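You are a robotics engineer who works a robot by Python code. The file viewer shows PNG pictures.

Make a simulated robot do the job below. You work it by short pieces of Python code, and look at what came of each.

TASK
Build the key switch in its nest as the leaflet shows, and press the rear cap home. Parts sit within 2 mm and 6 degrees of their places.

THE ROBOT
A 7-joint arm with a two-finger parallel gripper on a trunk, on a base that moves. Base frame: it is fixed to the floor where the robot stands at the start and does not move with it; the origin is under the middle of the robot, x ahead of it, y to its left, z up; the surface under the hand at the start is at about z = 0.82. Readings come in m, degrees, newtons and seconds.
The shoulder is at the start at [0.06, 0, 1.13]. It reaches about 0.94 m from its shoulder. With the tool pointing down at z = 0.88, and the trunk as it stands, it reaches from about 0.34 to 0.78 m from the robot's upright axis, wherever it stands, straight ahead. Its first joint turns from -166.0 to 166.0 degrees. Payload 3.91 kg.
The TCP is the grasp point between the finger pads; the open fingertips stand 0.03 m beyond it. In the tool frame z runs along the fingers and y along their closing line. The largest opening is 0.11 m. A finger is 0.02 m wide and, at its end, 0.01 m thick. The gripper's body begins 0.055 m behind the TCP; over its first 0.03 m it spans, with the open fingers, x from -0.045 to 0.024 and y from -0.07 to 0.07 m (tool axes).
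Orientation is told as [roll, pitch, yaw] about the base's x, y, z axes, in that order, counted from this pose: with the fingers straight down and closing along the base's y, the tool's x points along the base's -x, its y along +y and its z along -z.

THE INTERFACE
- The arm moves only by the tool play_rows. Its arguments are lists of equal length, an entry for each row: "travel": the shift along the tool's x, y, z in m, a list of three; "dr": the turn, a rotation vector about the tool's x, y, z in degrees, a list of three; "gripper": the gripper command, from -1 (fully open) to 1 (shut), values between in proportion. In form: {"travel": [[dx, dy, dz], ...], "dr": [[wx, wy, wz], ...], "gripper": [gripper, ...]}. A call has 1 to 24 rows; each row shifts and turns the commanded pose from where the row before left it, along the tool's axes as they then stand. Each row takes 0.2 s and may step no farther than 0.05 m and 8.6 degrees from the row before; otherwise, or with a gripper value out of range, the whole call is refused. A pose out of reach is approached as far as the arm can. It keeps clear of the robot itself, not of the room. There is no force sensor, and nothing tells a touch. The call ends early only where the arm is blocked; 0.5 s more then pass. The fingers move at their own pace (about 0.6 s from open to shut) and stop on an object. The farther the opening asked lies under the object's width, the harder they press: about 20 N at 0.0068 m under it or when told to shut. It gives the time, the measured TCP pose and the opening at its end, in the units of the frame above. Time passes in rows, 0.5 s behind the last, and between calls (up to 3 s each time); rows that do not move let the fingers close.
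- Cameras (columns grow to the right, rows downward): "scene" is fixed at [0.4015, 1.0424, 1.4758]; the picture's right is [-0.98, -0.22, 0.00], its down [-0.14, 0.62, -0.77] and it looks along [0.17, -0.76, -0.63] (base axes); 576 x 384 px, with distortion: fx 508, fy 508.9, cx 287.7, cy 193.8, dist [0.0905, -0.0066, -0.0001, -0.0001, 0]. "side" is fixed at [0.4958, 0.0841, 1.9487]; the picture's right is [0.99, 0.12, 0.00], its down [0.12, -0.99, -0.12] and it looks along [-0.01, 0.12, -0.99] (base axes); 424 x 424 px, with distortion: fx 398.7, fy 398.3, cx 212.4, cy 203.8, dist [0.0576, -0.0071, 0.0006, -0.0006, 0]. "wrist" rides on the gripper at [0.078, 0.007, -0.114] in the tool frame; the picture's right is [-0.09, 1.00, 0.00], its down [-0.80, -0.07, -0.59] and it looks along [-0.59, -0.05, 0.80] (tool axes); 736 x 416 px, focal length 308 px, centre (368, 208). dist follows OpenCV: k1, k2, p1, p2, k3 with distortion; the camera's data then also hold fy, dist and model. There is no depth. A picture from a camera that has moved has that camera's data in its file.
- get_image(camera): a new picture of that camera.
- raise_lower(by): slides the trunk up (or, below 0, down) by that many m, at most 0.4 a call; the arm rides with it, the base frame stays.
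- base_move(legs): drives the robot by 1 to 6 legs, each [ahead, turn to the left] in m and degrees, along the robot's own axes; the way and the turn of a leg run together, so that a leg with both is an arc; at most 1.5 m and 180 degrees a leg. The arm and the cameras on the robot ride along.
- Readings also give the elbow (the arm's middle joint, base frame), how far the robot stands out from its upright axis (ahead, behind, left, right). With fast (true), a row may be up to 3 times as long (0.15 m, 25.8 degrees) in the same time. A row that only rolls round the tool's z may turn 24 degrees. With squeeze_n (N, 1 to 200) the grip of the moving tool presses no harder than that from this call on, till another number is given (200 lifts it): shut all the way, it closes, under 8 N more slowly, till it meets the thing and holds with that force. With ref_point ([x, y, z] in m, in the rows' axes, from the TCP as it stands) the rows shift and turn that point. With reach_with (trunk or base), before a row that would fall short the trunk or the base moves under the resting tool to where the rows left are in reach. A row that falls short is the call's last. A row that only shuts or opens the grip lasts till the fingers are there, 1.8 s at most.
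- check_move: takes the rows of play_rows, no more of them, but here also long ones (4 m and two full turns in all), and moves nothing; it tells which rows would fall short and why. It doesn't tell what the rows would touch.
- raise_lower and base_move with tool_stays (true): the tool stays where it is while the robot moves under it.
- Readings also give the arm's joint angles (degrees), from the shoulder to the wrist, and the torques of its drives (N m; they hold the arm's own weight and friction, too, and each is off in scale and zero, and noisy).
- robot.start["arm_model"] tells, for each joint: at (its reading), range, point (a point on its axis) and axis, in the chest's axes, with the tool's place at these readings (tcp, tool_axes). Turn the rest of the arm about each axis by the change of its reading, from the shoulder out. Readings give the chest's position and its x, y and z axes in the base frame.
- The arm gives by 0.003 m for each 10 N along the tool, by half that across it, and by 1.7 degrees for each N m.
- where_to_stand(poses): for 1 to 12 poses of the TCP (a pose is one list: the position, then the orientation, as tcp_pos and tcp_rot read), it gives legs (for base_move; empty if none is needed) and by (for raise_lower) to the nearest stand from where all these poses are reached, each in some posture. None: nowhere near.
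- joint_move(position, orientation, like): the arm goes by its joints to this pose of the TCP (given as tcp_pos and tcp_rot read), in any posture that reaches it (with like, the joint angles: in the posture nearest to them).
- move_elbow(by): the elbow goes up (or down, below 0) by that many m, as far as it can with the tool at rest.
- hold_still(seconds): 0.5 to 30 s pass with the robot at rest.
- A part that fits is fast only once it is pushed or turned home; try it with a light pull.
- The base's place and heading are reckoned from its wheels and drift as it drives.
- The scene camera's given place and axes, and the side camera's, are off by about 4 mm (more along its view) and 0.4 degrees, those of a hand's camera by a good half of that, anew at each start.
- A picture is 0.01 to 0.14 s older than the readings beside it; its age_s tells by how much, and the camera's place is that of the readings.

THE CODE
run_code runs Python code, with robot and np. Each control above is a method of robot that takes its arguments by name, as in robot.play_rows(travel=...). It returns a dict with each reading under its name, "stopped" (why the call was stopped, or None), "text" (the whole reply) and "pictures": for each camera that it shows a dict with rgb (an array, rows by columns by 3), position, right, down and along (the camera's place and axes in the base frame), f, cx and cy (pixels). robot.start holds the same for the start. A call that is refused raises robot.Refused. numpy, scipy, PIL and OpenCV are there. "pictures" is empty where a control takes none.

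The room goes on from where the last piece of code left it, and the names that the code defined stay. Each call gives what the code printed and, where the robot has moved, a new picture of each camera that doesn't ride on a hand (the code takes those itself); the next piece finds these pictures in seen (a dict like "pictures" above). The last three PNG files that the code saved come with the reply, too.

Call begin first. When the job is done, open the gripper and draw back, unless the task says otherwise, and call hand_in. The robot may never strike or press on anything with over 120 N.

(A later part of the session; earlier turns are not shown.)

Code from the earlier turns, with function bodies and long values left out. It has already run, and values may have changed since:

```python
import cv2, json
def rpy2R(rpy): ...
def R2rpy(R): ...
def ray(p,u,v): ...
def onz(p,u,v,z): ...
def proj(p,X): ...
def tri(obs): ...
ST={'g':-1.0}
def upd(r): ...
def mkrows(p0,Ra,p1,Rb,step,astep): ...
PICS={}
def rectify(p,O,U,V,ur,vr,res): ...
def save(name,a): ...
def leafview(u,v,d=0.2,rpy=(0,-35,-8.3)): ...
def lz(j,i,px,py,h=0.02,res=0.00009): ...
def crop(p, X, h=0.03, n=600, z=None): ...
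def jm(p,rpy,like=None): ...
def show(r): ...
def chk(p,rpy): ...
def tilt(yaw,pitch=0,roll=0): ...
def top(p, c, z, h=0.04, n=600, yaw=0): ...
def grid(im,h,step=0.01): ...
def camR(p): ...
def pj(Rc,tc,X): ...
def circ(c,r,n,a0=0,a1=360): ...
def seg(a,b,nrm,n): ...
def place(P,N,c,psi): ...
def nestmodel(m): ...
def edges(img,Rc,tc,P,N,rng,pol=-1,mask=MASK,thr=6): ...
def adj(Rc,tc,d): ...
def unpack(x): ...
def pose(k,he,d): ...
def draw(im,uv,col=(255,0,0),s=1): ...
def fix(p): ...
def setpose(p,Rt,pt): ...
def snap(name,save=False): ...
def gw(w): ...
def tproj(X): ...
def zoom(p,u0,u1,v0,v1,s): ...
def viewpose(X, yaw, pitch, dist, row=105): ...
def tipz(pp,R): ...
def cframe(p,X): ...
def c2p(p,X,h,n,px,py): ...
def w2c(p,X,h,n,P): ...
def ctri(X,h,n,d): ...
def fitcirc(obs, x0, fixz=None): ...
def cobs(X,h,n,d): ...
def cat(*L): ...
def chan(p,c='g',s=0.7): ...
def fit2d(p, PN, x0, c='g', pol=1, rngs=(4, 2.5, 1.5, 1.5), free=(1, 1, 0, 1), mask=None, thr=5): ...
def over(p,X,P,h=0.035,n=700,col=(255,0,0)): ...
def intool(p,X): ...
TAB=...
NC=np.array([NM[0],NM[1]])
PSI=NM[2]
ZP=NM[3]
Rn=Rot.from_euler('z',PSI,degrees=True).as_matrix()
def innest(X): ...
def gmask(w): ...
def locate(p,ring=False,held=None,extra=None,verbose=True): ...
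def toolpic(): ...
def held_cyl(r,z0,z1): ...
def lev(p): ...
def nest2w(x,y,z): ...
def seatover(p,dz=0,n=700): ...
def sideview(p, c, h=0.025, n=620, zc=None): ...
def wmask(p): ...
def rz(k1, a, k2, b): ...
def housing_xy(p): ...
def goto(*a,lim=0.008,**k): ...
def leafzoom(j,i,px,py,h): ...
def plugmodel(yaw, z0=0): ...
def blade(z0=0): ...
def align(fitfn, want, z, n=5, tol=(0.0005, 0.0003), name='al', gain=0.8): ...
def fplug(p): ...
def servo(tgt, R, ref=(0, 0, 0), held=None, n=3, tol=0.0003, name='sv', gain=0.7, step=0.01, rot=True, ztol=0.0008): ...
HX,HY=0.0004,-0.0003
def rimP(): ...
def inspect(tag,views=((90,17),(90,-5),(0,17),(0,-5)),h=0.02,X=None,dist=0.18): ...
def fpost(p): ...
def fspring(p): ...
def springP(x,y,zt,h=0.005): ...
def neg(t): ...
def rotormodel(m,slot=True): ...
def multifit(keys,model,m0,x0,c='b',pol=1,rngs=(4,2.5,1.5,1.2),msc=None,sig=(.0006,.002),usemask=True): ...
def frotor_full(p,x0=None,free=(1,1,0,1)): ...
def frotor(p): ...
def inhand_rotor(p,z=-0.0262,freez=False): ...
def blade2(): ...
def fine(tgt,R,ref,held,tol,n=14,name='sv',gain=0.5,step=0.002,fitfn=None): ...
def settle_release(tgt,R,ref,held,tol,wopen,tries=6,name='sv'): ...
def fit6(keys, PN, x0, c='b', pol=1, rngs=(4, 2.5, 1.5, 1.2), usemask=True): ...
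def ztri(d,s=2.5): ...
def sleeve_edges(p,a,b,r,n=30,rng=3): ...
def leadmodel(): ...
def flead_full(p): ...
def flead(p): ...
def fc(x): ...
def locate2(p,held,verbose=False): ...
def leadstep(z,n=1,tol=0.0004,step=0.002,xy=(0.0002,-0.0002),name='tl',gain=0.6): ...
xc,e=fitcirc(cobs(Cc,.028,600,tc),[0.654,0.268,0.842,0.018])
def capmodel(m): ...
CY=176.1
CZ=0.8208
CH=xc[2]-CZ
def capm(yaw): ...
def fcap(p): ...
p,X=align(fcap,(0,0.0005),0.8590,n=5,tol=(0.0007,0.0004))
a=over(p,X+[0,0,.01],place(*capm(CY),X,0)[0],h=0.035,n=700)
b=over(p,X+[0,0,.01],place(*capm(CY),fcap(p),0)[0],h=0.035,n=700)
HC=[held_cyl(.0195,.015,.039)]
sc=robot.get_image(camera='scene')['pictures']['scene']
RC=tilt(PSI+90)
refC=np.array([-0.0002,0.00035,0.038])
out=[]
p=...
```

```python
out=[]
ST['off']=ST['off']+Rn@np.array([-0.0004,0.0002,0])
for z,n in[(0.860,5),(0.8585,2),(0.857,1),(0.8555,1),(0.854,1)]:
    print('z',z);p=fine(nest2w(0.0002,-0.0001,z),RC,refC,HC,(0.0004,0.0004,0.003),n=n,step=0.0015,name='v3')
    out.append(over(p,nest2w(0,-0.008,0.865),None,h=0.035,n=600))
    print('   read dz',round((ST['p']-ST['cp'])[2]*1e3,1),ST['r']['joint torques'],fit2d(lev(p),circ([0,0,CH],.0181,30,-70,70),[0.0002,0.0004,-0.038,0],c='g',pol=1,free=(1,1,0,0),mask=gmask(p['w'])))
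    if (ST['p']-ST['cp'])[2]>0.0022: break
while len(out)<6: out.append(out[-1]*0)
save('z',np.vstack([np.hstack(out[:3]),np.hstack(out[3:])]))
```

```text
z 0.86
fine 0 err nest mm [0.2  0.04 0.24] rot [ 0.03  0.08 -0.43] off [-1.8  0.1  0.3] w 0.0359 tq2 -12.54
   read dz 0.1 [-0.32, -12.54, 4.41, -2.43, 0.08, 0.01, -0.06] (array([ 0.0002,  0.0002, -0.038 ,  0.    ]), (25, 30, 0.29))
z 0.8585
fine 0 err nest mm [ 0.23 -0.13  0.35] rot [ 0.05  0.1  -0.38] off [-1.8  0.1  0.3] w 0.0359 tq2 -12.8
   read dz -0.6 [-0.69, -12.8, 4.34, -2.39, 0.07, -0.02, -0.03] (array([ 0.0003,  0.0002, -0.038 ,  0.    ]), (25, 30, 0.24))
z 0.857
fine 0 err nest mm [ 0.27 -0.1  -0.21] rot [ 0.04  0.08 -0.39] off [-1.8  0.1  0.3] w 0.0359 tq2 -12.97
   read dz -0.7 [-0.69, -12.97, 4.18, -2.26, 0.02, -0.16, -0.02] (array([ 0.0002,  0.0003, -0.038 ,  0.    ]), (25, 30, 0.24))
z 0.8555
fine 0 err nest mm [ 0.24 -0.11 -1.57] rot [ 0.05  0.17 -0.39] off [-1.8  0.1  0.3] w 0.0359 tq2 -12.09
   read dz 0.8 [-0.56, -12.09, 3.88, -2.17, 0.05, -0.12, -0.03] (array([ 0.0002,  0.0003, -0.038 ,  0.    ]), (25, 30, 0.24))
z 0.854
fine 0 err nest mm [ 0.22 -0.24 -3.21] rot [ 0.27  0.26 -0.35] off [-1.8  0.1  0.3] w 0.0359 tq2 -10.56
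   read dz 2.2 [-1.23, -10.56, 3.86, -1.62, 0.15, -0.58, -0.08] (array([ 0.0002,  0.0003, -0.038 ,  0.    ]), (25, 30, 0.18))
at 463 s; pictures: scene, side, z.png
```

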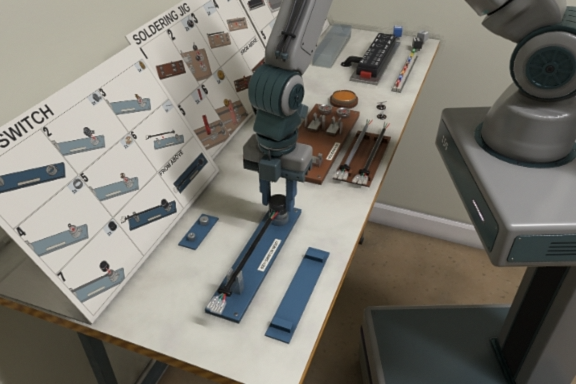

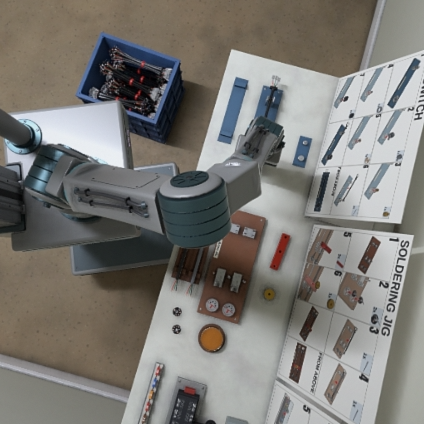

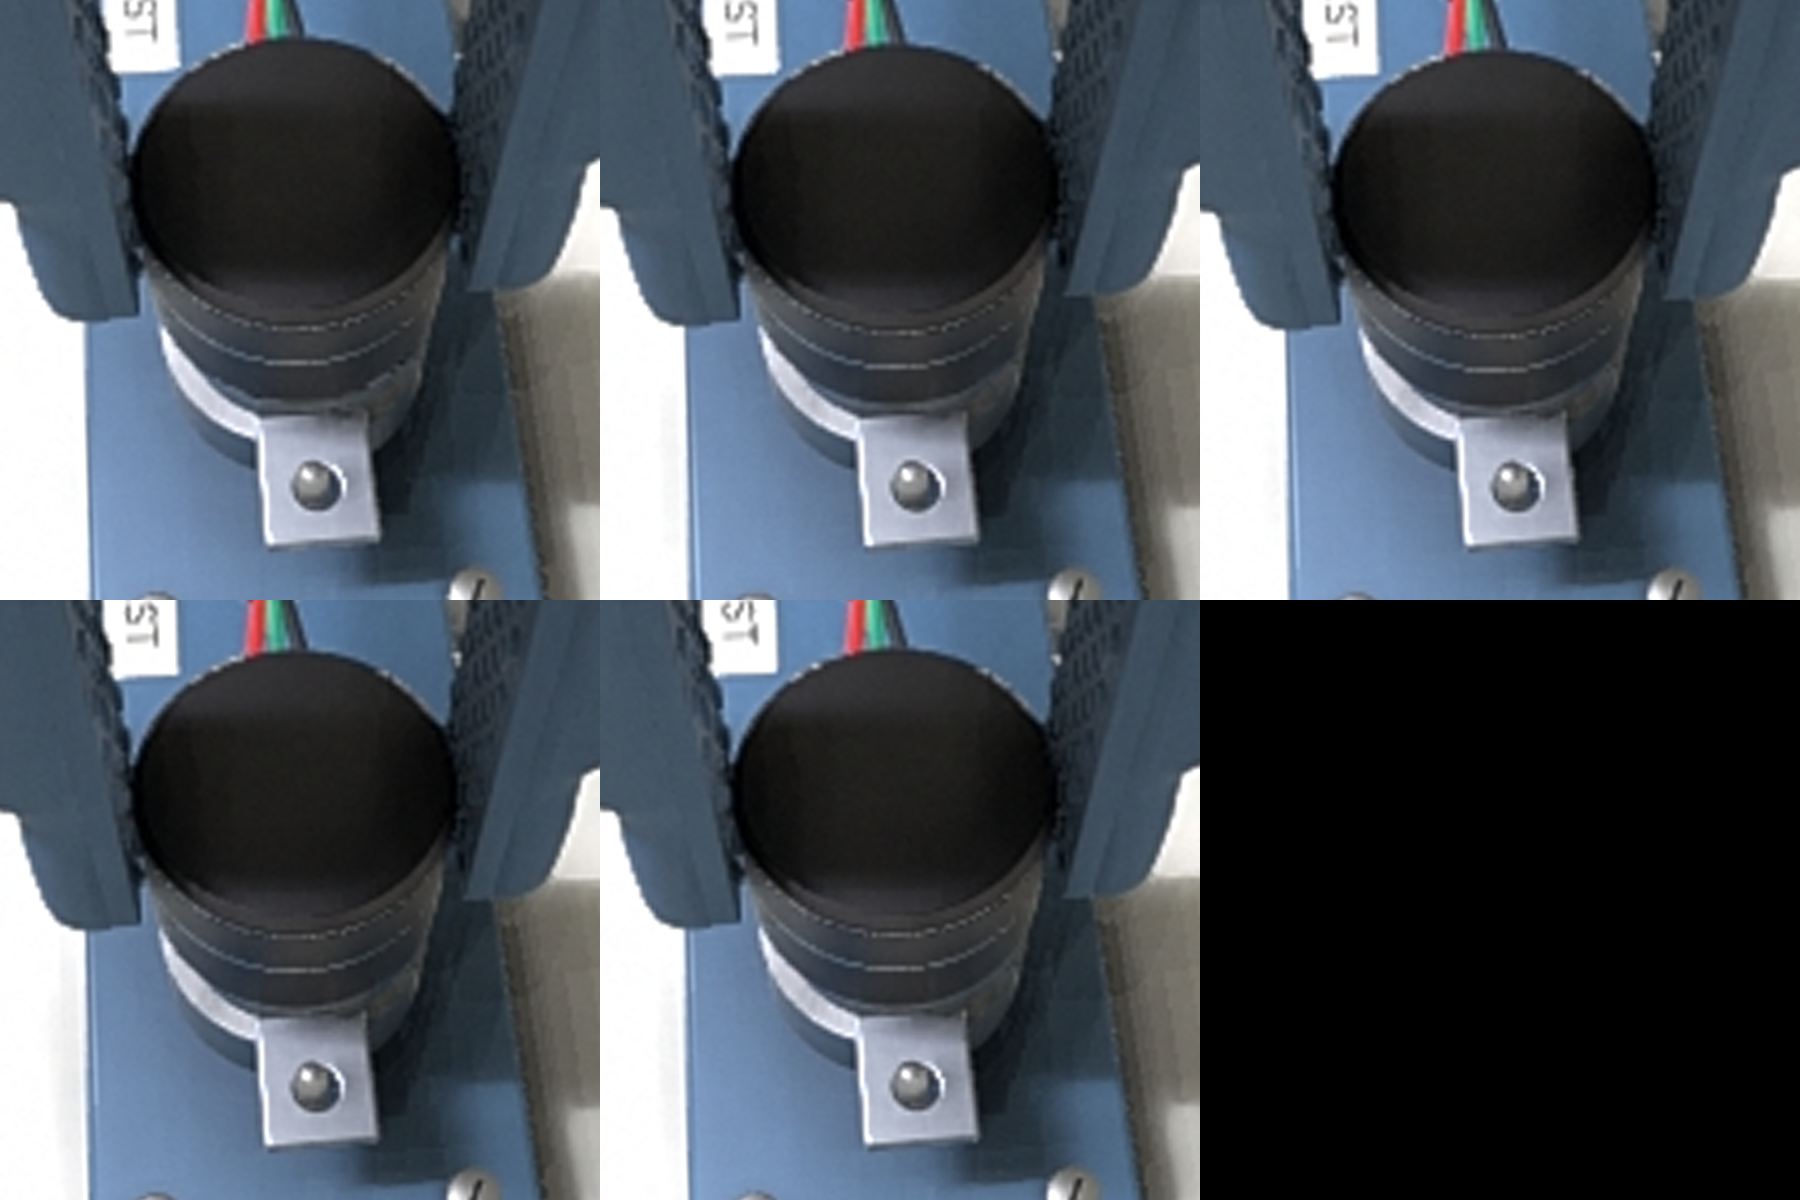

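```python
p=fine(nest2w(0.0002,-0.0001,0.857),RC,refC,HC,(1,1,1),n=1,step=0.0015,name='v4')
goto(g=gw(0.052),pad=3)
goto(ST['cp']+[0,0,0.045],step=0.01,quiet=True)
goto(g=gw(0.08),quiet=True,pad=1)
HW=np.vstack([circ([NC[0],NC[1],z],.019,24)[0] for z in(.83,.88)])
def sideviews(tag):
    ims=[];X=nest2w(0,0,0.862)
    for i,(y,pi,ro) in enumerate([(90,-28,0),(20,-14,0),(-90,-20,0)]):
        pp,R=viewpose(X,PSI+y,pi,0.2,110);pp[2]=max(pp[2],pp[2]+0.893-tipz(pp,R))
        goto(pp,R=R,pad=2,quiet=True);p=snap(f'{tag}{i}');locate(p,held=wmask(p),verbose=True);print(p['q'])
        ims.append(np.clip((crop(p,X,0.033,620)/255.)**0.75*255,0,255).astype(np.uint8))
    return np.hstack(ims)
save('z',sideviews('w'))
```

```text
fine 0 err nest mm [ 0.23 -0.25 -0.31] rot [ 0.08  0.16 -0.4 ] off [-1.8  0.1  0.3] w 0.0359 tq2 -11.76
t 464.8 pos [0.5809, 0.3552, 0.8947] rot [-0.1, 0.1, 81.3] err [ 0.8  0.2 -0.6] [-0.11 -0.08 -0.1 ] w 0.0519 stop None q [30.6, 48.3, 44.5, 118.5, -57.9, 38.3, -12.6] tq [-0.53, -12.76, 4.32, -2.34, 0.06, 0.01, -0.04]
locate n 74 med 0.74 d [ 0.16 -0.16  0.06] [ 0.2  -0.08  0.15] tcp in nest [ 0.0038 -0.0242  0.934 ] rpy [  0.13 -28.04  81.52]
[59.3, 53.9, 60.8, 125.9, -49.8, 23.0, -34.6]
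locate n 87 med 0.52 d [1.28 0.48 0.36] [-0.11 -0.08  0.07] tcp in nest [-0.0044 -0.0043  0.9379] rpy [ -0.34 -14.15  11.61]
[-3.4, 28.5, 2.7, 129.1, -23.5, 9.2, 31.7]
locate n 0 med None d [0.5 0.2 0. ] [ 0.   -0.11  0.  ] tcp in nest [-0.0017  0.0148  0.9375] rpy [  0.11 -19.96 -98.64]
[-39.9, 43.4, -34.0, 109.7, 9.1, 44.5, 117.8]
at 474 s; pictures: scene, side, z.png
```

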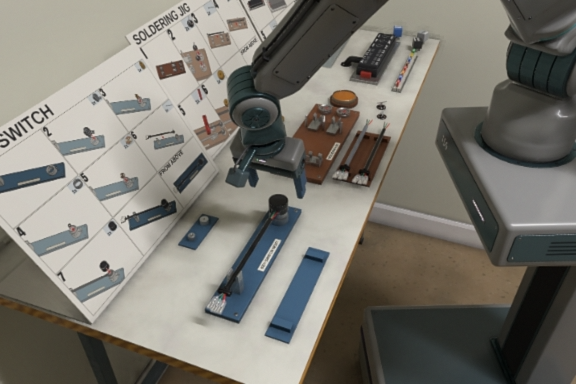

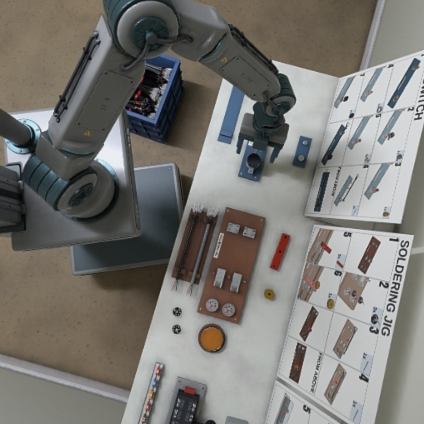

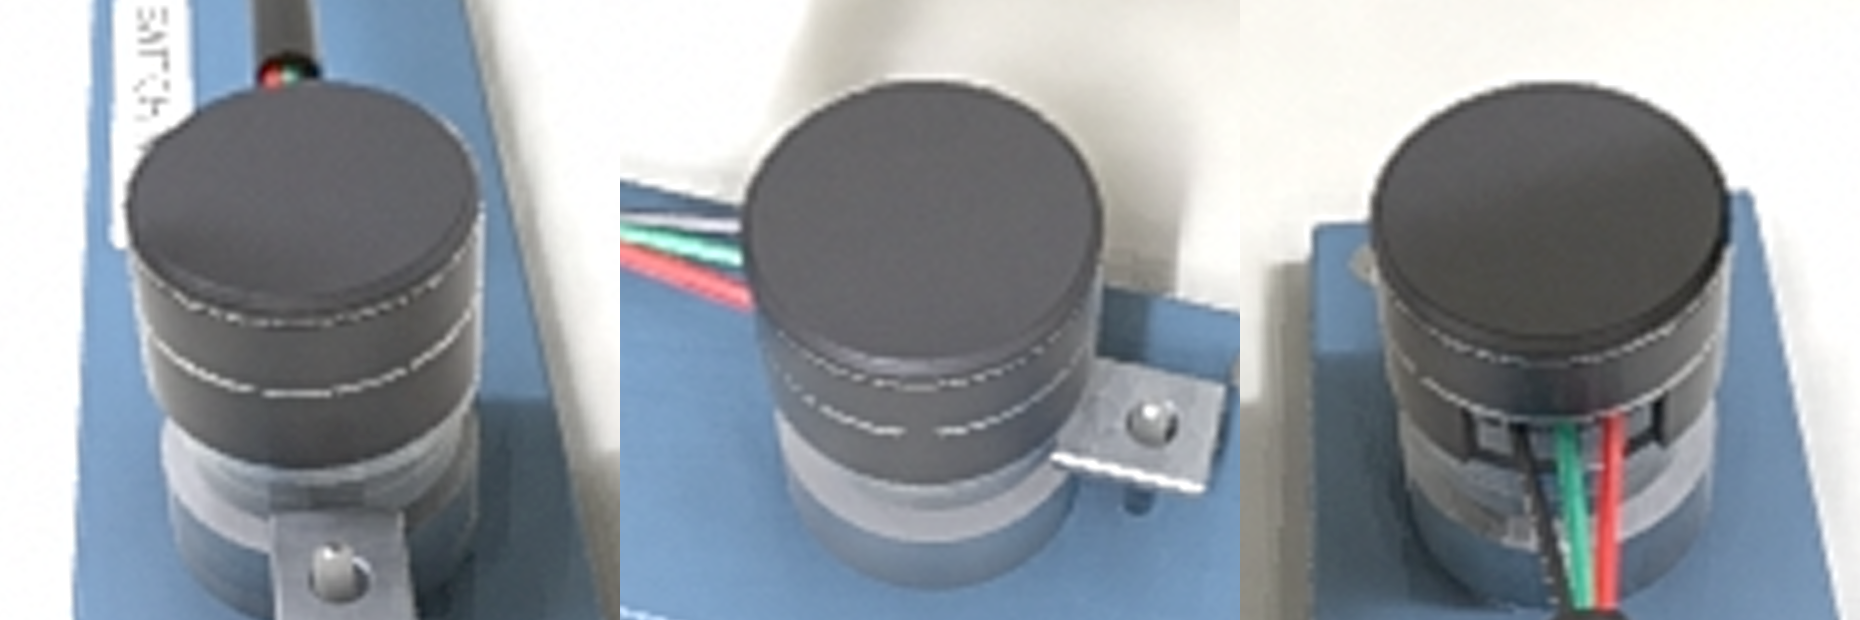

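```python
goto([NC[0],NC[1],0.96],R=tilt(PSI-60),quiet=True)
goto([NC[0],NC[1],0.96],R=tilt(PSI+10),quiet=True)
jm([NC[0],NC[1],0.95],[0,0,PSI+90],like=[-5,32,0,118,0,30,-62])
goto(g=1,pad=5,squeeze_n=20)
ST['off']=np.array([-0.001,-0.0005,0.0]);refT=np.array([0,0.0004,0.030])
p=servo(nest2w(0.0002,-0.0001,0.883),RC,ref=refT,n=3,rot=False,step=0.008,name='pr',tol=0.0005)
tq0=np.array(ST['r']['joint torques']);print(tq0)
out=[over(p,nest2w(0,-0.008,0.865),None,h=0.035,n=600)]
for z in[0.879,0.876,0.872,0.868,0.865]:
    goto(nest2w(0.0002,-0.0001,z)+ST['off']-RC@refT,R=RC,step=0.0012,pad=2,quiet=True,lim=0.02)
    p=locate(snap('pr'),held=wmask(PICS['pr']),verbose=False);tip=innest(p['pt']+p['Rt']@refT);dt=np.array(ST['r']['joint torques'])-tq0
    print(z,'tip',(tip*1e3).round(2),'rpy',R2rpy(p['Rt']).round(2),'dtq',dt.round(2),'F~',round(dt[1]/0.436,1))
    out.append(over(p,nest2w(0,-0.008,0.865),None,h=0.035,n=600))
    if dt[1]/0.436>45: break
r=robot.hold_still(seconds=1.0);upd(r);show(r)
goto(nest2w(0.0002,-0.0001,0.885)+ST['off']-RC@refT,R=RC,step=0.002,pad=1)
while len(out)<6: out.append(out[-1]*0)
save('z',np.vstack([np.hstack(out[:3]),np.hstack(out[3:])]))
```

```text
t 480.3 pos [0.5818, 0.3561, 0.9497] rot [-0.1, 0.0, 81.7] err [ 0.4  0.9 -0.3] [-0.01 -0.1   0.3 ] w 0.0799 stop None q [-3.9, 31.0, 1.2, 118.4, -1.3, 30.5, -60.8] tq [-0.52, -12.68, -0.2, -3.33, 0.03, 0.05, 0.0]
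t 482.0 pos [0.5819, 0.3563, 0.9495] rot [-0.1, 0.0, 81.7] err [ 0.5  1.1 -0.5] [-0.01 -0.1   0.3 ] w 0.0 stop None q [-3.9, 31.0, 1.3, 118.4, -1.3, 30.5, -60.8] tq [-0.51, -12.4, -0.1, -3.56, 0.06, -0.02, -0.03]
servo 0 err nest mm [-0.78 -0.09 -0.42] rot [ 0.    0.09 -0.2 ] off [-1.  -0.5  0. ] w 0.0 tq2 -13.28
servo 1 err nest mm [-0.82 -0.23 -0.77] rot [ 0.02  0.16 -0.21] off [-1.5 -0.5 -0.3] w 0.0 tq2 -13.04
servo 2 err nest mm [ 0.41 -0.87  0.49] rot [-0.03  0.18 -0.17] off [-2.1 -0.6 -0.8] w 0.0 tq2 -13.0
[ -0.19 -13.    -0.07  -3.03   0.06   0.03  -0.05]
0.879 tip [ -0.39   0.47 879.53] rpy [-0.21 -0.1  81.6 ] dtq [ 0.8   0.93 -0.24  0.51 -0.04  0.05 -0.03] F~ 2.1
0.876 tip [ -0.16   0.57 879.4 ] rpy [-0.21 -0.14 81.62] dtq [ 0.83  3.13 -1.04  1.15 -0.19 -0.15  0.  ] F~ 7.2
0.872 tip [ -0.38   0.69 879.01] rpy [-0.51 -0.2  81.55] dtq [ 0.61  6.42 -1.    2.91 -0.18  0.05  0.  ] F~ 14.7
0.868 tip [ -0.38   0.7  879.04] rpy [-0.61 -0.2  81.55] dtq [ 0.46  9.29 -0.95  3.79 -0.13 -0.13  0.02] F~ 21.3
0.865 tip [ -0.26   0.71 878.94] rpy [-0.52 -0.19 81.54] dtq [ 0.74 11.47 -0.92  3.73 -0.15 -0.7   0.  ] F~ 26.3
t 492.0 pos [0.58, 0.3559, 0.9085] rot [-0.4, -0.2, 81.6] err [ 0.2  1.4 14.3] [ 0.14 -0.43  0.19] w 0.0 stop None q [-3.9, 36.4, 1.3, 118.5, -1.8, 24.8, -60.3] tq [0.5, -1.69, -1.17, 0.77, -0.09, -0.76, -0.08]
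t 494.3 pos [0.5807, 0.3559, 0.914] rot [-0.2, 0.0, 81.7] err [ 0.9  1.4 -0.2] [-0.03 -0.2   0.3 ] w 0.0 stop None q [-3.8, 35.5, 1.4, 118.8, -1.9, 25.7, -60.2] tq [0.19, -13.35, -0.12, -2.87, 0.0, 0.08, -0.1]
at 494 s; pictures: scene, side, z.png
```

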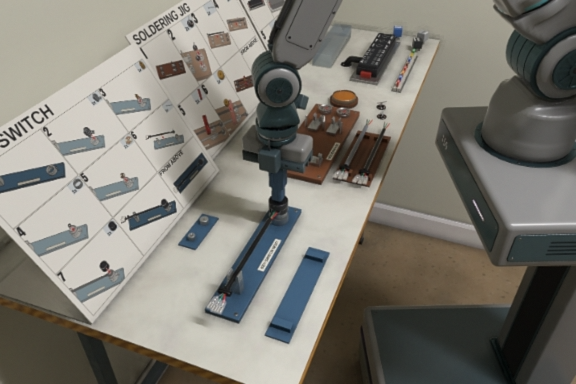

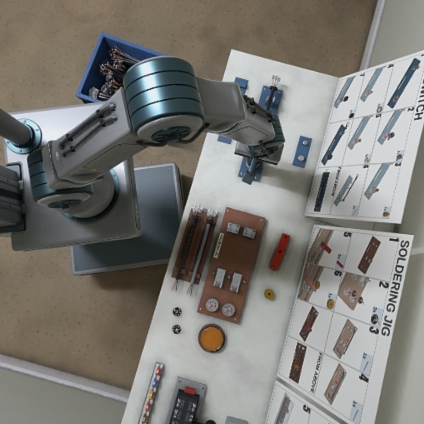

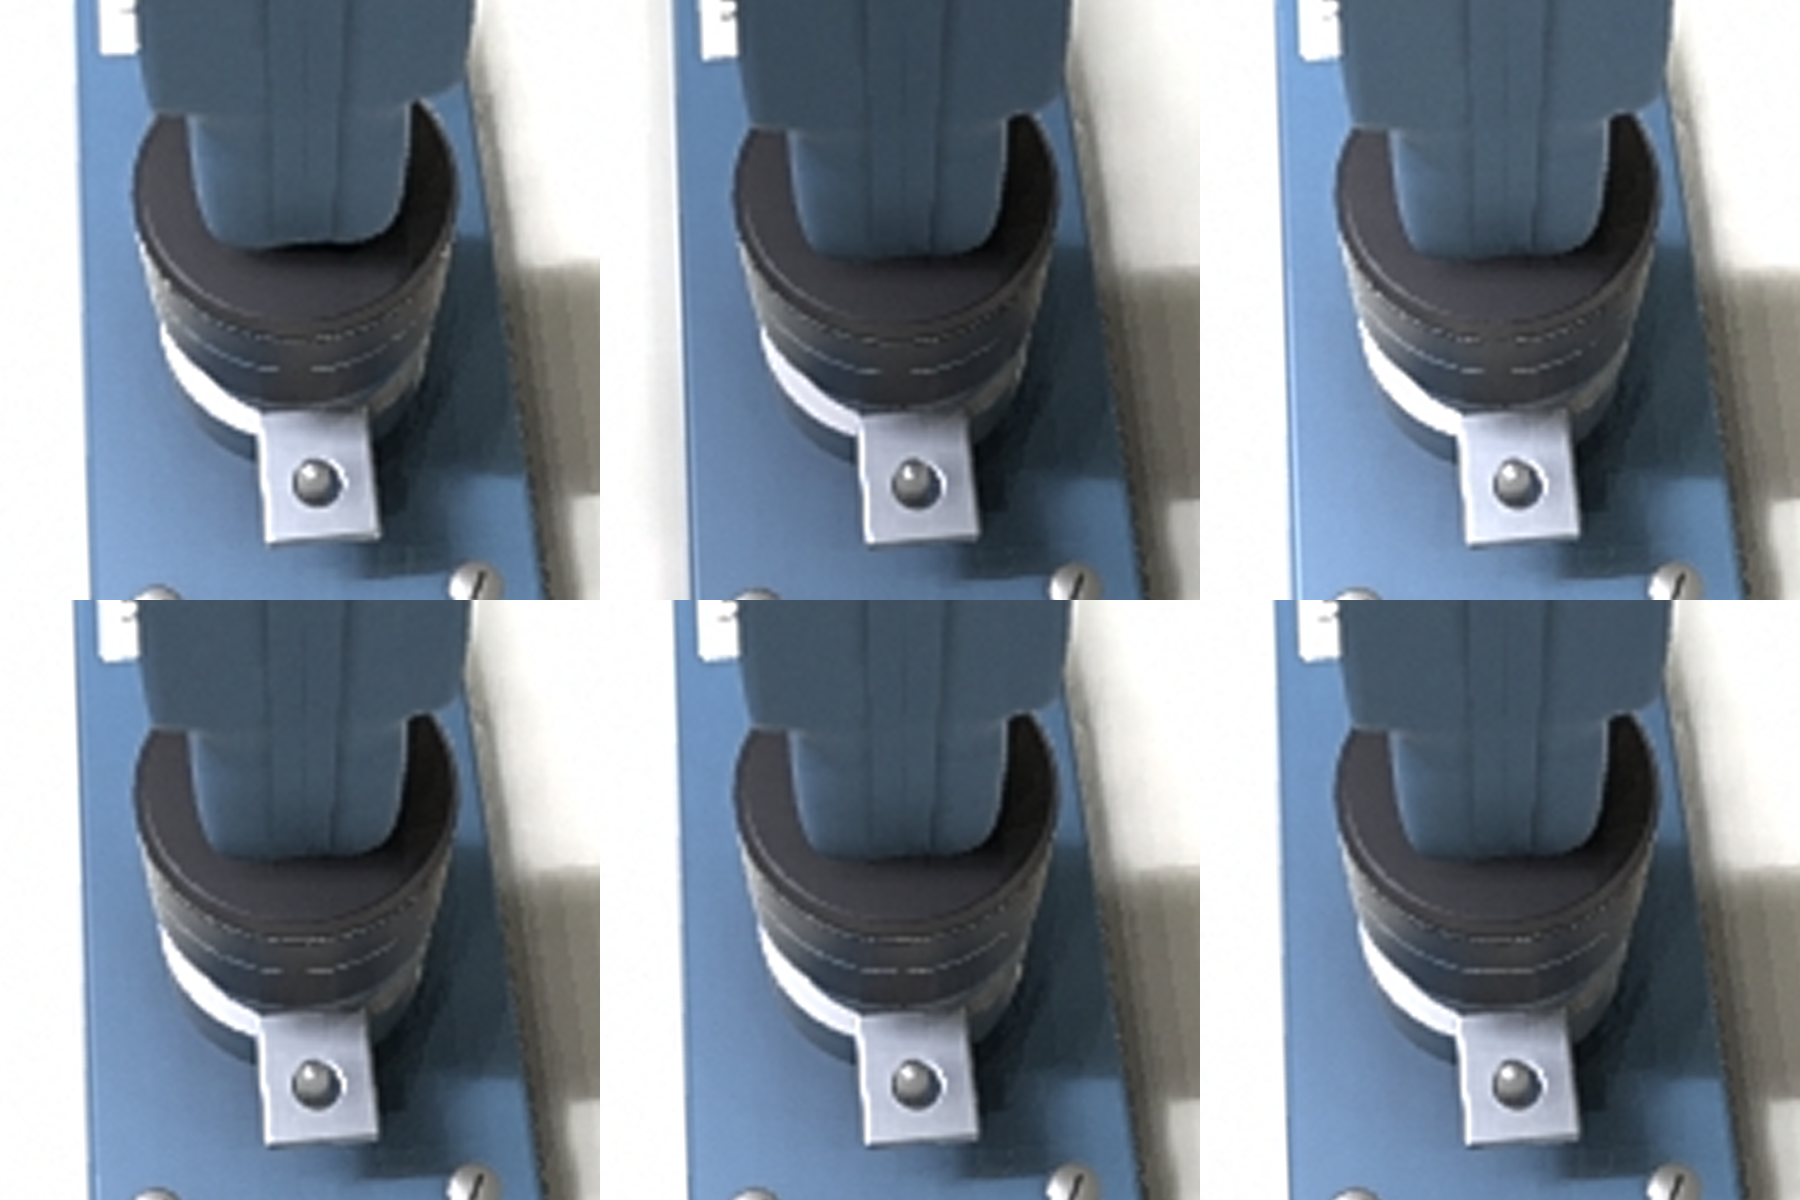

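```python
def pulltest(lift=0.0035):
    goto(g=gw(0.05),pad=3,quiet=True,squeeze_n=12)
    ST['off']=np.array([-0.0015,-0.0008,0.0])
    servo(nest2w(0.0001,0.0001,0.864),RC,ref=refC,held=HC,n=2,rot=False,step=0.005,name='pl')
    p=fine(nest2w(0.0001,0.0001,0.857),RC,refC,HC,(0.0003,0.0005,0.001),n=6,name='pl')
    goto(g=gw(0.041),pad=2,quiet=True);goto(g=1,pad=6)
    c0=ST['cp'].copy();ims=[];ps=[]
    for dz in(0,lift):
        goto(c0+[0,0,dz],step=0.001,pad=2,quiet=True);p=snap('pl');locate(p,held=HC+wmask(p));ps.append(p);print(ST['r']['joint torques'])
        ims.append(over(p,nest2w(0,-0.012,0.855),place(*TAB,nest2w(HX,HY,ZP),PSI-90)[0],h=0.03,n=620))
    return c0,ims,ps
c0,ims,ps=pulltest()
save('z',np.hstack(ims))
save('z2',np.hstack([zoom(p,310,420,70,180,7) for p in ps]))
```

```text
servo 0 err nest mm [0.4  0.44 0.04] rot [-0.    0.18 -0.3 ] off [-1.5 -0.8  0. ] w 0.0502 tq2 -13.44
servo 1 err nest mm [ 0.34  0.38 -0.2 ] rot [ 0.    0.24 -0.31] off [-1.2 -0.5  0. ] w 0.0502 tq2 -13.06
fine 0 err nest mm [-0.   -0.64  0.95] rot [ 0.01  0.21 -0.39] off [-1.2 -0.5  0. ] w 0.0502 tq2 -13.05
fine 1 err nest mm [-0.1  -0.88  0.24] rot [ 0.01  0.14 -0.4 ] off [-1.2 -0.9  0.3] w 0.0502 tq2 -13.32
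fine 2 err nest mm [0.39 0.34 0.31] rot [ 0.03  0.23 -0.3 ] off [-1.3 -1.3  0.4] w 0.0502 tq2 -13.4
fine 3 err nest mm [0.43 0.3  0.28] rot [ 0.02  0.16 -0.34] off [-1.1 -1.1  0.5] w 0.0502 tq2 -13.1
fine 4 err nest mm [-0.43 -0.12  0.35] rot [ 0.07  0.16 -0.29] off [-0.9 -1.   0.6] w 0.0502 tq2 -13.29
fine 5 err nest mm [-0.48 -0.15  0.35] rot [ 0.05  0.16 -0.3 ] off [-1.1 -1.1  0.7] w 0.0502 tq2 -13.23
t 505.1 pos [0.5816, 0.3559, 0.8953] rot [-0.1, 0.0, 81.7] err [ 0.9  1.9 -0.4] [-0.01 -0.1   0.3 ] w 0.0361 stop None q [-3.8, 38.2, 1.4, 118.4, -2.2, 23.4, -60.0] tq [-0.51, -13.31, -0.15, -2.92, 0.06, -0.03, -0.04]
locate n 35 med 0.66 d [ 0.28 -0.58 -0.25] [-0.03 -0.06  0.03] tcp in nest [0.0006 0.0003 0.8947] rpy [-0.15  0.05 81.76]
[-0.56, -13.35, -0.18, -2.96, 0.05, -0.03, -0.06]
locate n 34 med 0.59 d [ 1.27 -0.08 -0.24] [ 0.   -0.1   0.06] tcp in nest [ 0.0005 -0.0005  0.8988] rpy [-0.1  -0.07 81.78]
[0.66, -13.32, -0.97, -3.06, -0.12, -0.02, -0.06]
at 507 s; pictures: scene, side, z.png, z2.png
```

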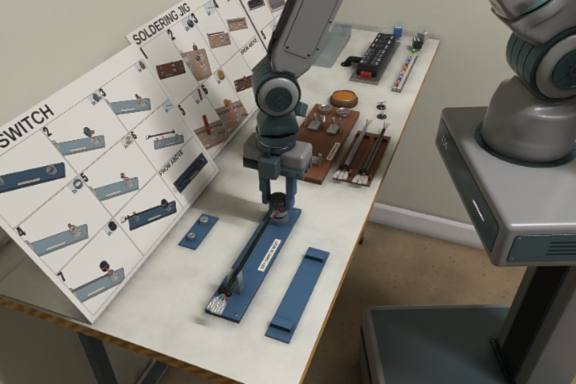

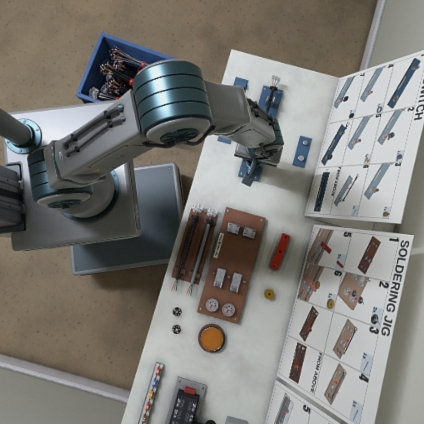

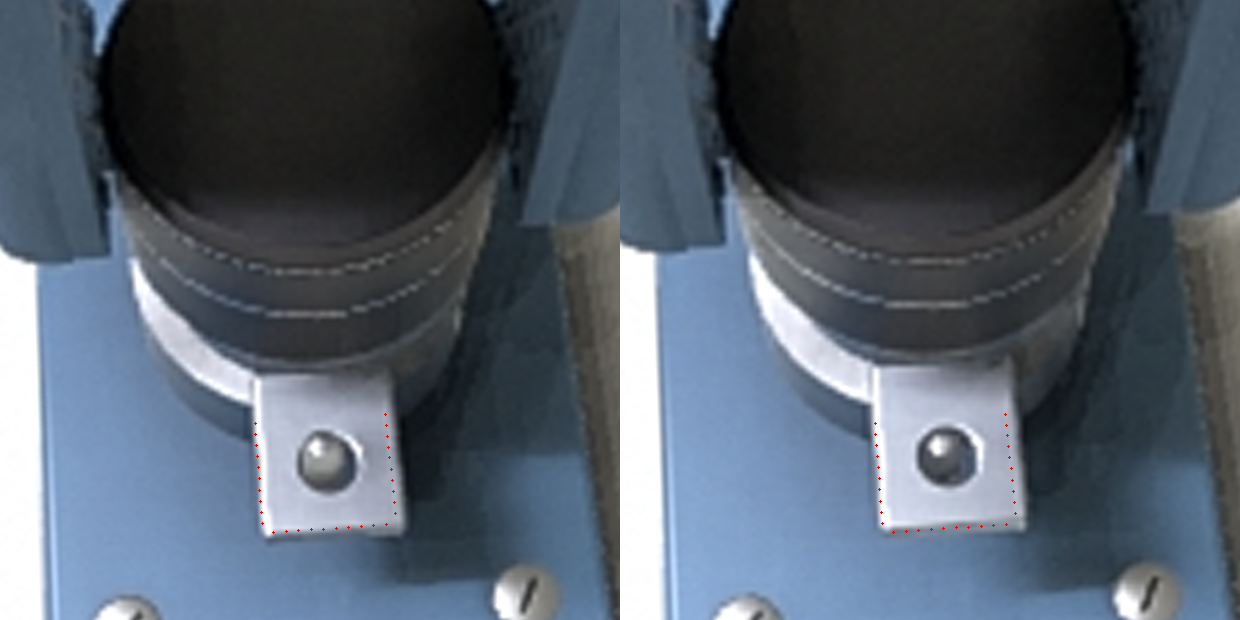

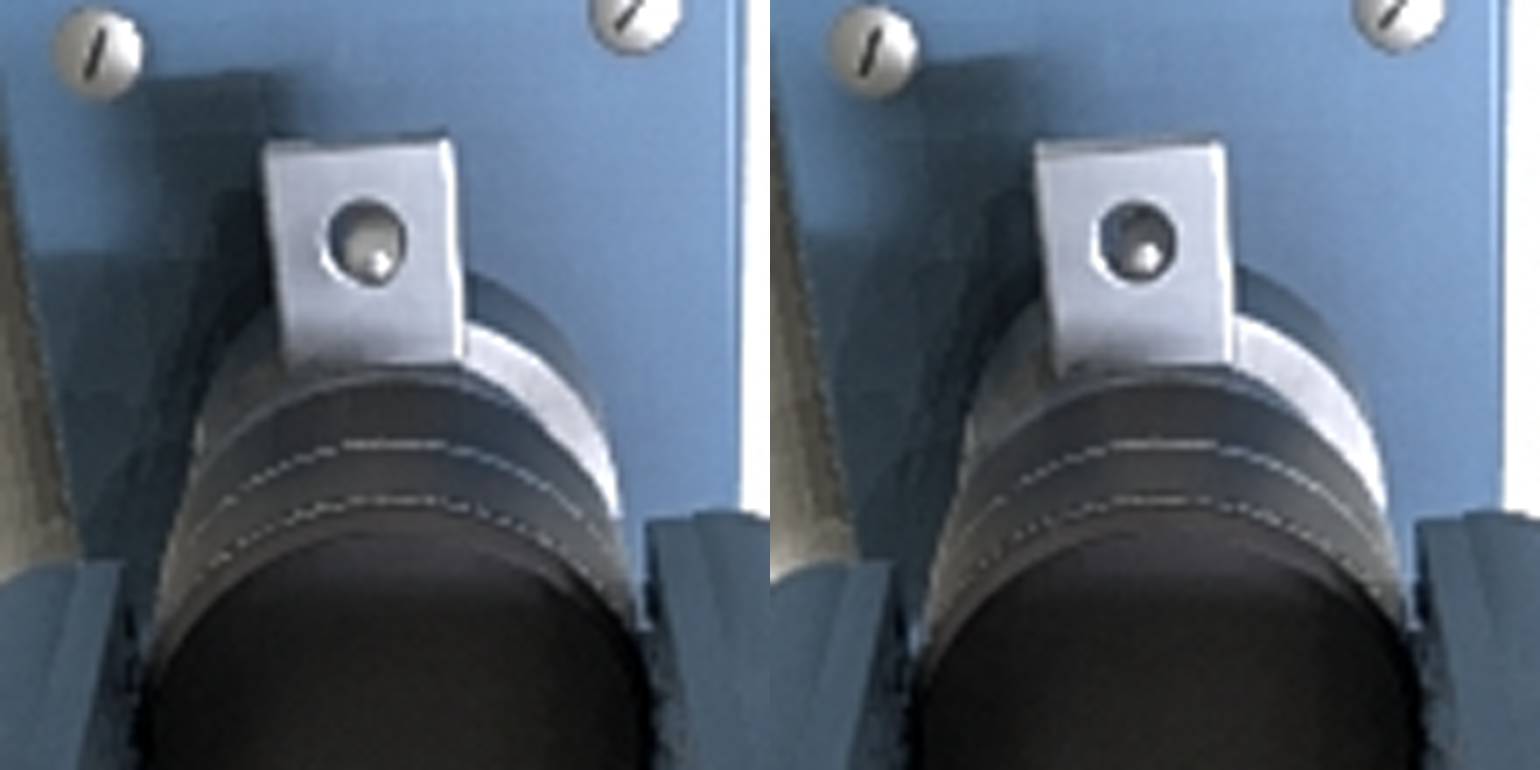

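```python
p=fine(nest2w(-0.0001,0.0001,0.8588),RC,refC,HC,(0.0004,0.0004,0.001),n=6,name='pl',step=0.001)
p=fine(nest2w(-0.0001,0.0001,0.8568),RC,refC,HC,(1,1,1),n=1,name='pl',step=0.001)
p=fine(nest2w(-0.0001,0.0001,0.8555),RC,refC,HC,(1,1,1),n=1,name='pl',step=0.001)
p=fine(nest2w(-0.0001,0.0001,0.8566),RC,refC,HC,(1,1,1),n=1,name='pl',step=0.001)
goto(g=gw(0.052),pad=3)
p=snap('pl2');locate(p,held=HC+wmask(p))
save('z2',over(p,nest2w(0,-0.012,0.855),place(*TAB,nest2w(0,0,ZP),PSI-90)[0],h=0.03,n=620))
goto(ST['cp']+[0,0,0.045],step=0.01,quiet=True)
goto(g=gw(0.08),quiet=True,pad=1)
pp,R=viewpose(nest2w(0,0,0.862),PSI+90,15,0.2,110);goto(pp,R=R,pad=2,quiet=True);p=locate(snap('ft'),held=wmask(PICS['ft']))
x,q=fit2d(p,circ([0,0,0],.0181,48),list(nest2w(0,0,0.8571+CH))+[0],c='b',pol=1,free=(1,1,0,0));print('cap centre',(innest(x[:3])*1e3).round(2),q)
save('z3',over(p,nest2w(0,-0.008,0.855),np.vstack([place(*TAB,nest2w(0,0,ZP),PSI-90)[0],circ(nest2w(0,0,0.8571+CH),.0181,48)[0]]),h=0.035,n=700))
goto([NC[0],NC[1],0.95],R=RC,quiet=True)
save('z',sideviews('y'))
```

```text
fine 0 err nest mm [-0.32  0.37 -0.62] rot [-0.12  0.06 -0.35] off [-1.1 -1.1  0.7] w 0.0361 tq2 -13.24
fine 0 err nest mm [-0.39  0.37 -1.45] rot [-0.1  -0.13 -0.3 ] off [-1.1 -1.1  0.7] w 0.0361 tq2 -13.36
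fine 0 err nest mm [-0.48  0.04 -1.21] rot [-0.06  0.01 -0.37] off [-1.1 -1.1  0.7] w 0.0361 tq2 -12.36
fine 0 err nest mm [-0.49  0.   -0.1 ] rot [ 0.02 -0.   -0.34] off [-1.1 -1.1  0.7] w 0.0361 tq2 -13.02
t 511.9 pos [0.5808, 0.3555, 0.8958] rot [0.1, 0.0, 81.7] err [0.3 1.5 0.5] [0.01 0.1  0.3 ] w 0.052 stop None q [-3.8, 38.0, 1.4, 118.5, -2.3, 23.5, -59.9] tq [-0.48, -13.18, -0.14, -2.83, 0.03, 0.0, -0.04]
locate n 44 med 0.49 d [ 0.99 -0.94 -0.55] [-0.03 -0.09  0.12] tcp in nest [0.0007 0.0001 0.8956] rpy [-0.03  0.03 81.81]
locate n 58 med 0.43 d [0.85 0.52 0.53] [ 0.   -0.12  0.04] tcp in nest [0.0031 0.033  0.933 ] rpy [-0.25 15.14 81.62]
cap centre [ -0.01   0.41 877.72] (33, 48, 0.06)
locate n 61 med 0.78 d [ 1.21  0.54 -0.41] [-0.04 -0.05  0.07] tcp in nest [ 0.0033 -0.0238  0.9337] rpy [  0.05 -27.96  81.6 ]
[41.4, 38.9, 36.4, 126.2, 20.2, 16.3, -98.5]
locate n 88 med 0.5 d [0.57 0.28 0.06] [-0.07 -0.06  0.03] tcp in nest [-0.0044 -0.0036  0.9394] rpy [ -0.09 -13.95  11.62]
[-24.5, 30.1, -21.7, 128.9, 43.0, 12.2, -31.3]
locate n 4 med 0.47 d [ 0.54  0.44 -0.1 ] [ 0.01 -0.12 -0.  ] tcp in nest [-0.0017  0.016   0.9363] rpy [ -0.04 -20.15 -98.59]
[-61.7, 66.9, -70.4, 109.5, 50.7, 61.1, 83.7]
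at 524 s; pictures: scene, side, z2.png, z3.png, z.png
```

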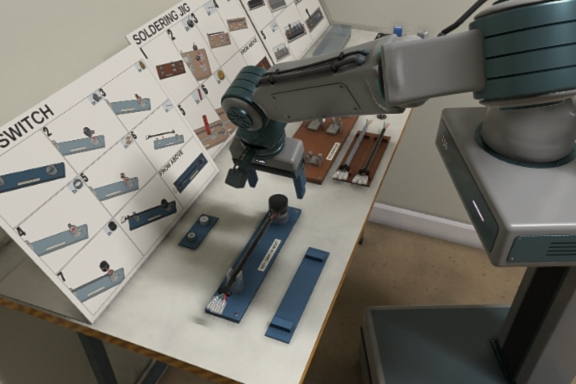

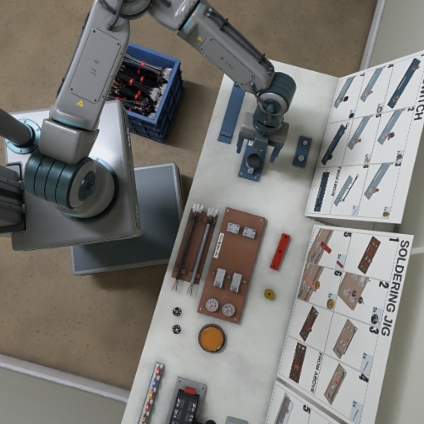

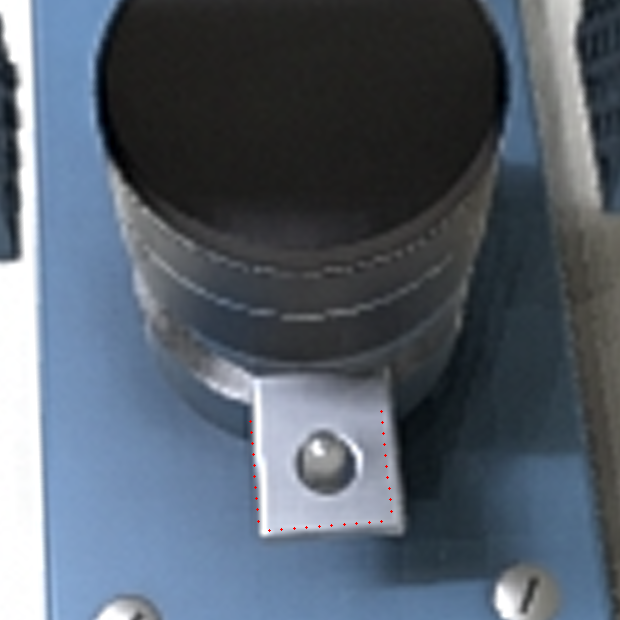

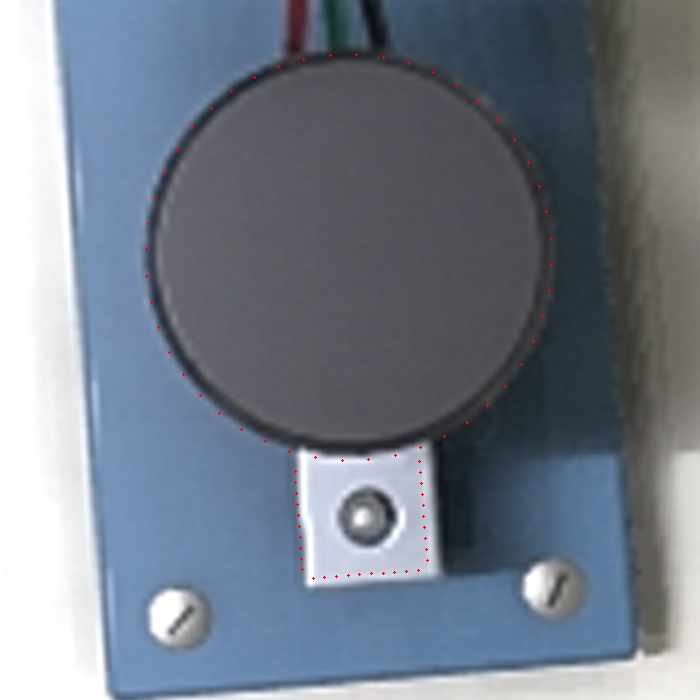

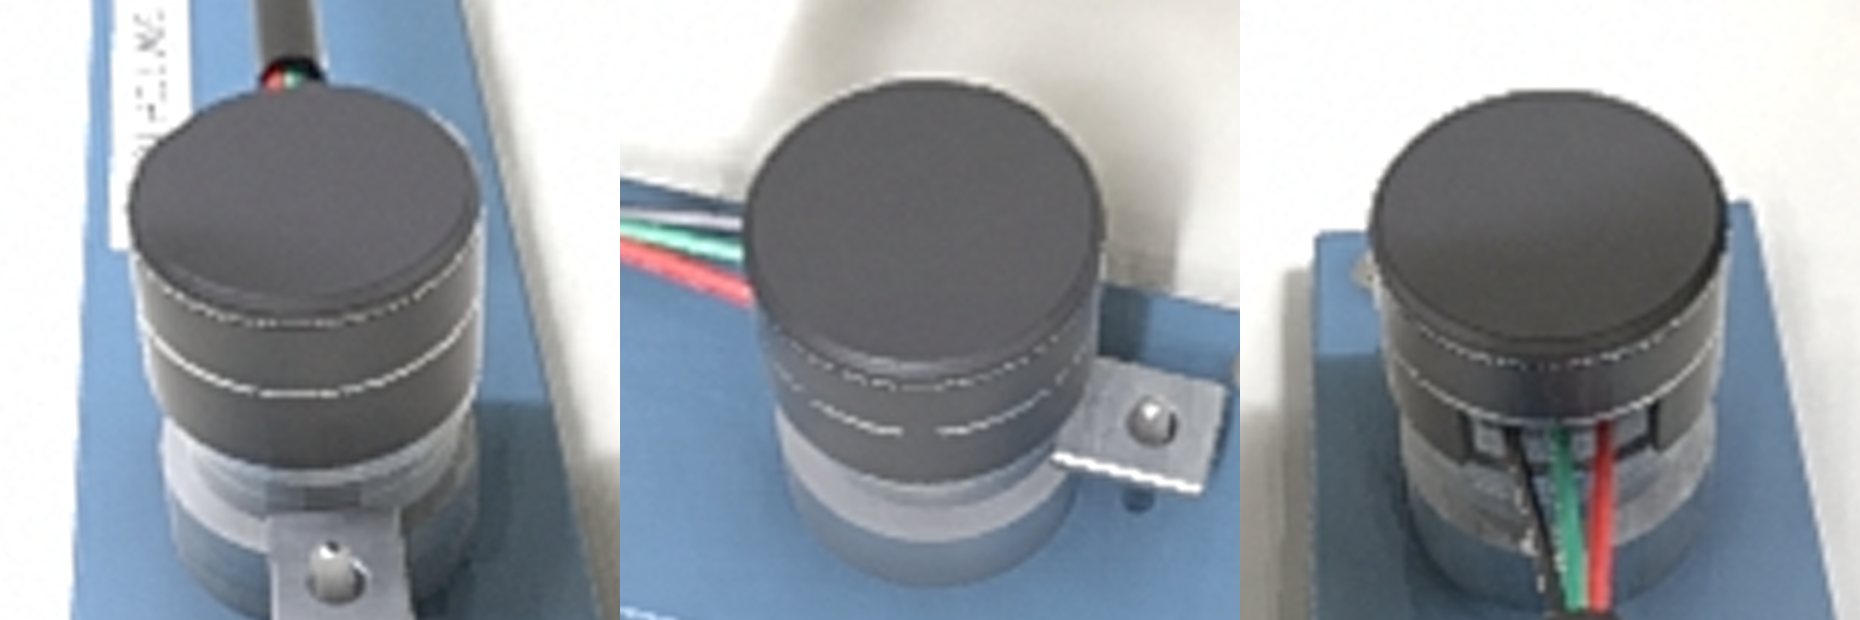

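```python
goto([0.56,0.38,1.0],R=tilt(PSI-60),g=-1)
jm([0.57,0.42,1.0],[0,0,PSI],like=[-10,30,0,112,0,38,35])
ims=[]
for i,(pi,y) in enumerate([(15,0.10),(-8,0.10)]):
    pp,R=viewpose(nest2w(0,y,0.864),PSI,pi,0.2,100);goto(pp,R=R,pad=2,quiet=True);p=snap(f'fin{i}')
    occ=[(np.array([nest2w(x,yy,z) for x in(-.006,.006) for yy in(0,.21) for z in(.858,.87)])-p['pt'])@p['Rt'],(np.array([nest2w(x,yy,z) for x in(-.015,.015) for yy in(.17,.26) for z in(.83,.875)])-p['pt'])@p['Rt']]
    locate(p,held=wmask(p)+occ)
    P,_,_=sleeve_edges(p,nest2w(0,0.0404,0.8643),nest2w(0,0.2117,0.8643),0.004)
    ims.append(draw(zoom(p,130,700,20,180,3.2),proj(p,P)-[130,20],s=3.2))
save('z',np.vstack(ims))
PICS['fin0']['q'],PICS['fin1']['q']
goto([0.55,0.40,1.02],R=tilt(PSI),quiet=True)
goto([0.47,0.27,1.10],R=tilt(10),g=-1)
```

```text
t 524.9 pos [0.5593, 0.3805, 0.9992] rot [0.3, 0.0, -68.5] err [-0.7  0.5 -0.8] [ 0.11 -0.28  0.1 ] w 0.1099 stop None q [-60.0, 43.9, -66.9, 119.5, 52.6, 53.5, 46.3] tq [-0.05, -10.13, -5.56, -3.35, 0.12, 0.09, -0.01]
t 527.4 pos [0.5701, 0.4208, 1.0001] rot [0.1, 0.0, -8.4] err [0.1 0.8 0.1] [ 0.1  -0.01  0.2 ] w 0.1099 stop None q [-11.4, 26.6, 2.1, 114.1, -1.2, 39.3, 37.4] tq [-0.6, -12.05, 0.01, -4.01, 0.13, -0.07, -0.08]
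locate n 73 med 0.36 d [ 1.02  1.03 -0.18] [-0.01 -0.12 -0.09] tcp in nest [0.0379 0.1006 0.9349] rpy [-0.04 14.76 -8.48]
locate n 74 med 0.5 d [ 0.09  0.52 -0.01] [ 0.09 -0.11 -0.11] tcp in nest [0.0077 0.0973 0.9428] rpy [ 0.33 -8.11 -8.6 ]
t 533.0 pos [0.469, 0.2694, 1.0992] rot [0.3, -0.1, 9.9] err [-1.  -0.6 -0.8] [ 0.31 -0.05 -0.1 ] w 0.1099 stop None q [0.2, -2.4, -3.1, 134.5, 0.3, 47.8, 1.4] tq [-0.98, -5.7, -0.11, -4.91, -0.01, 0.09, -0.02]
at 533 s; pictures: scene, side, z.png
```

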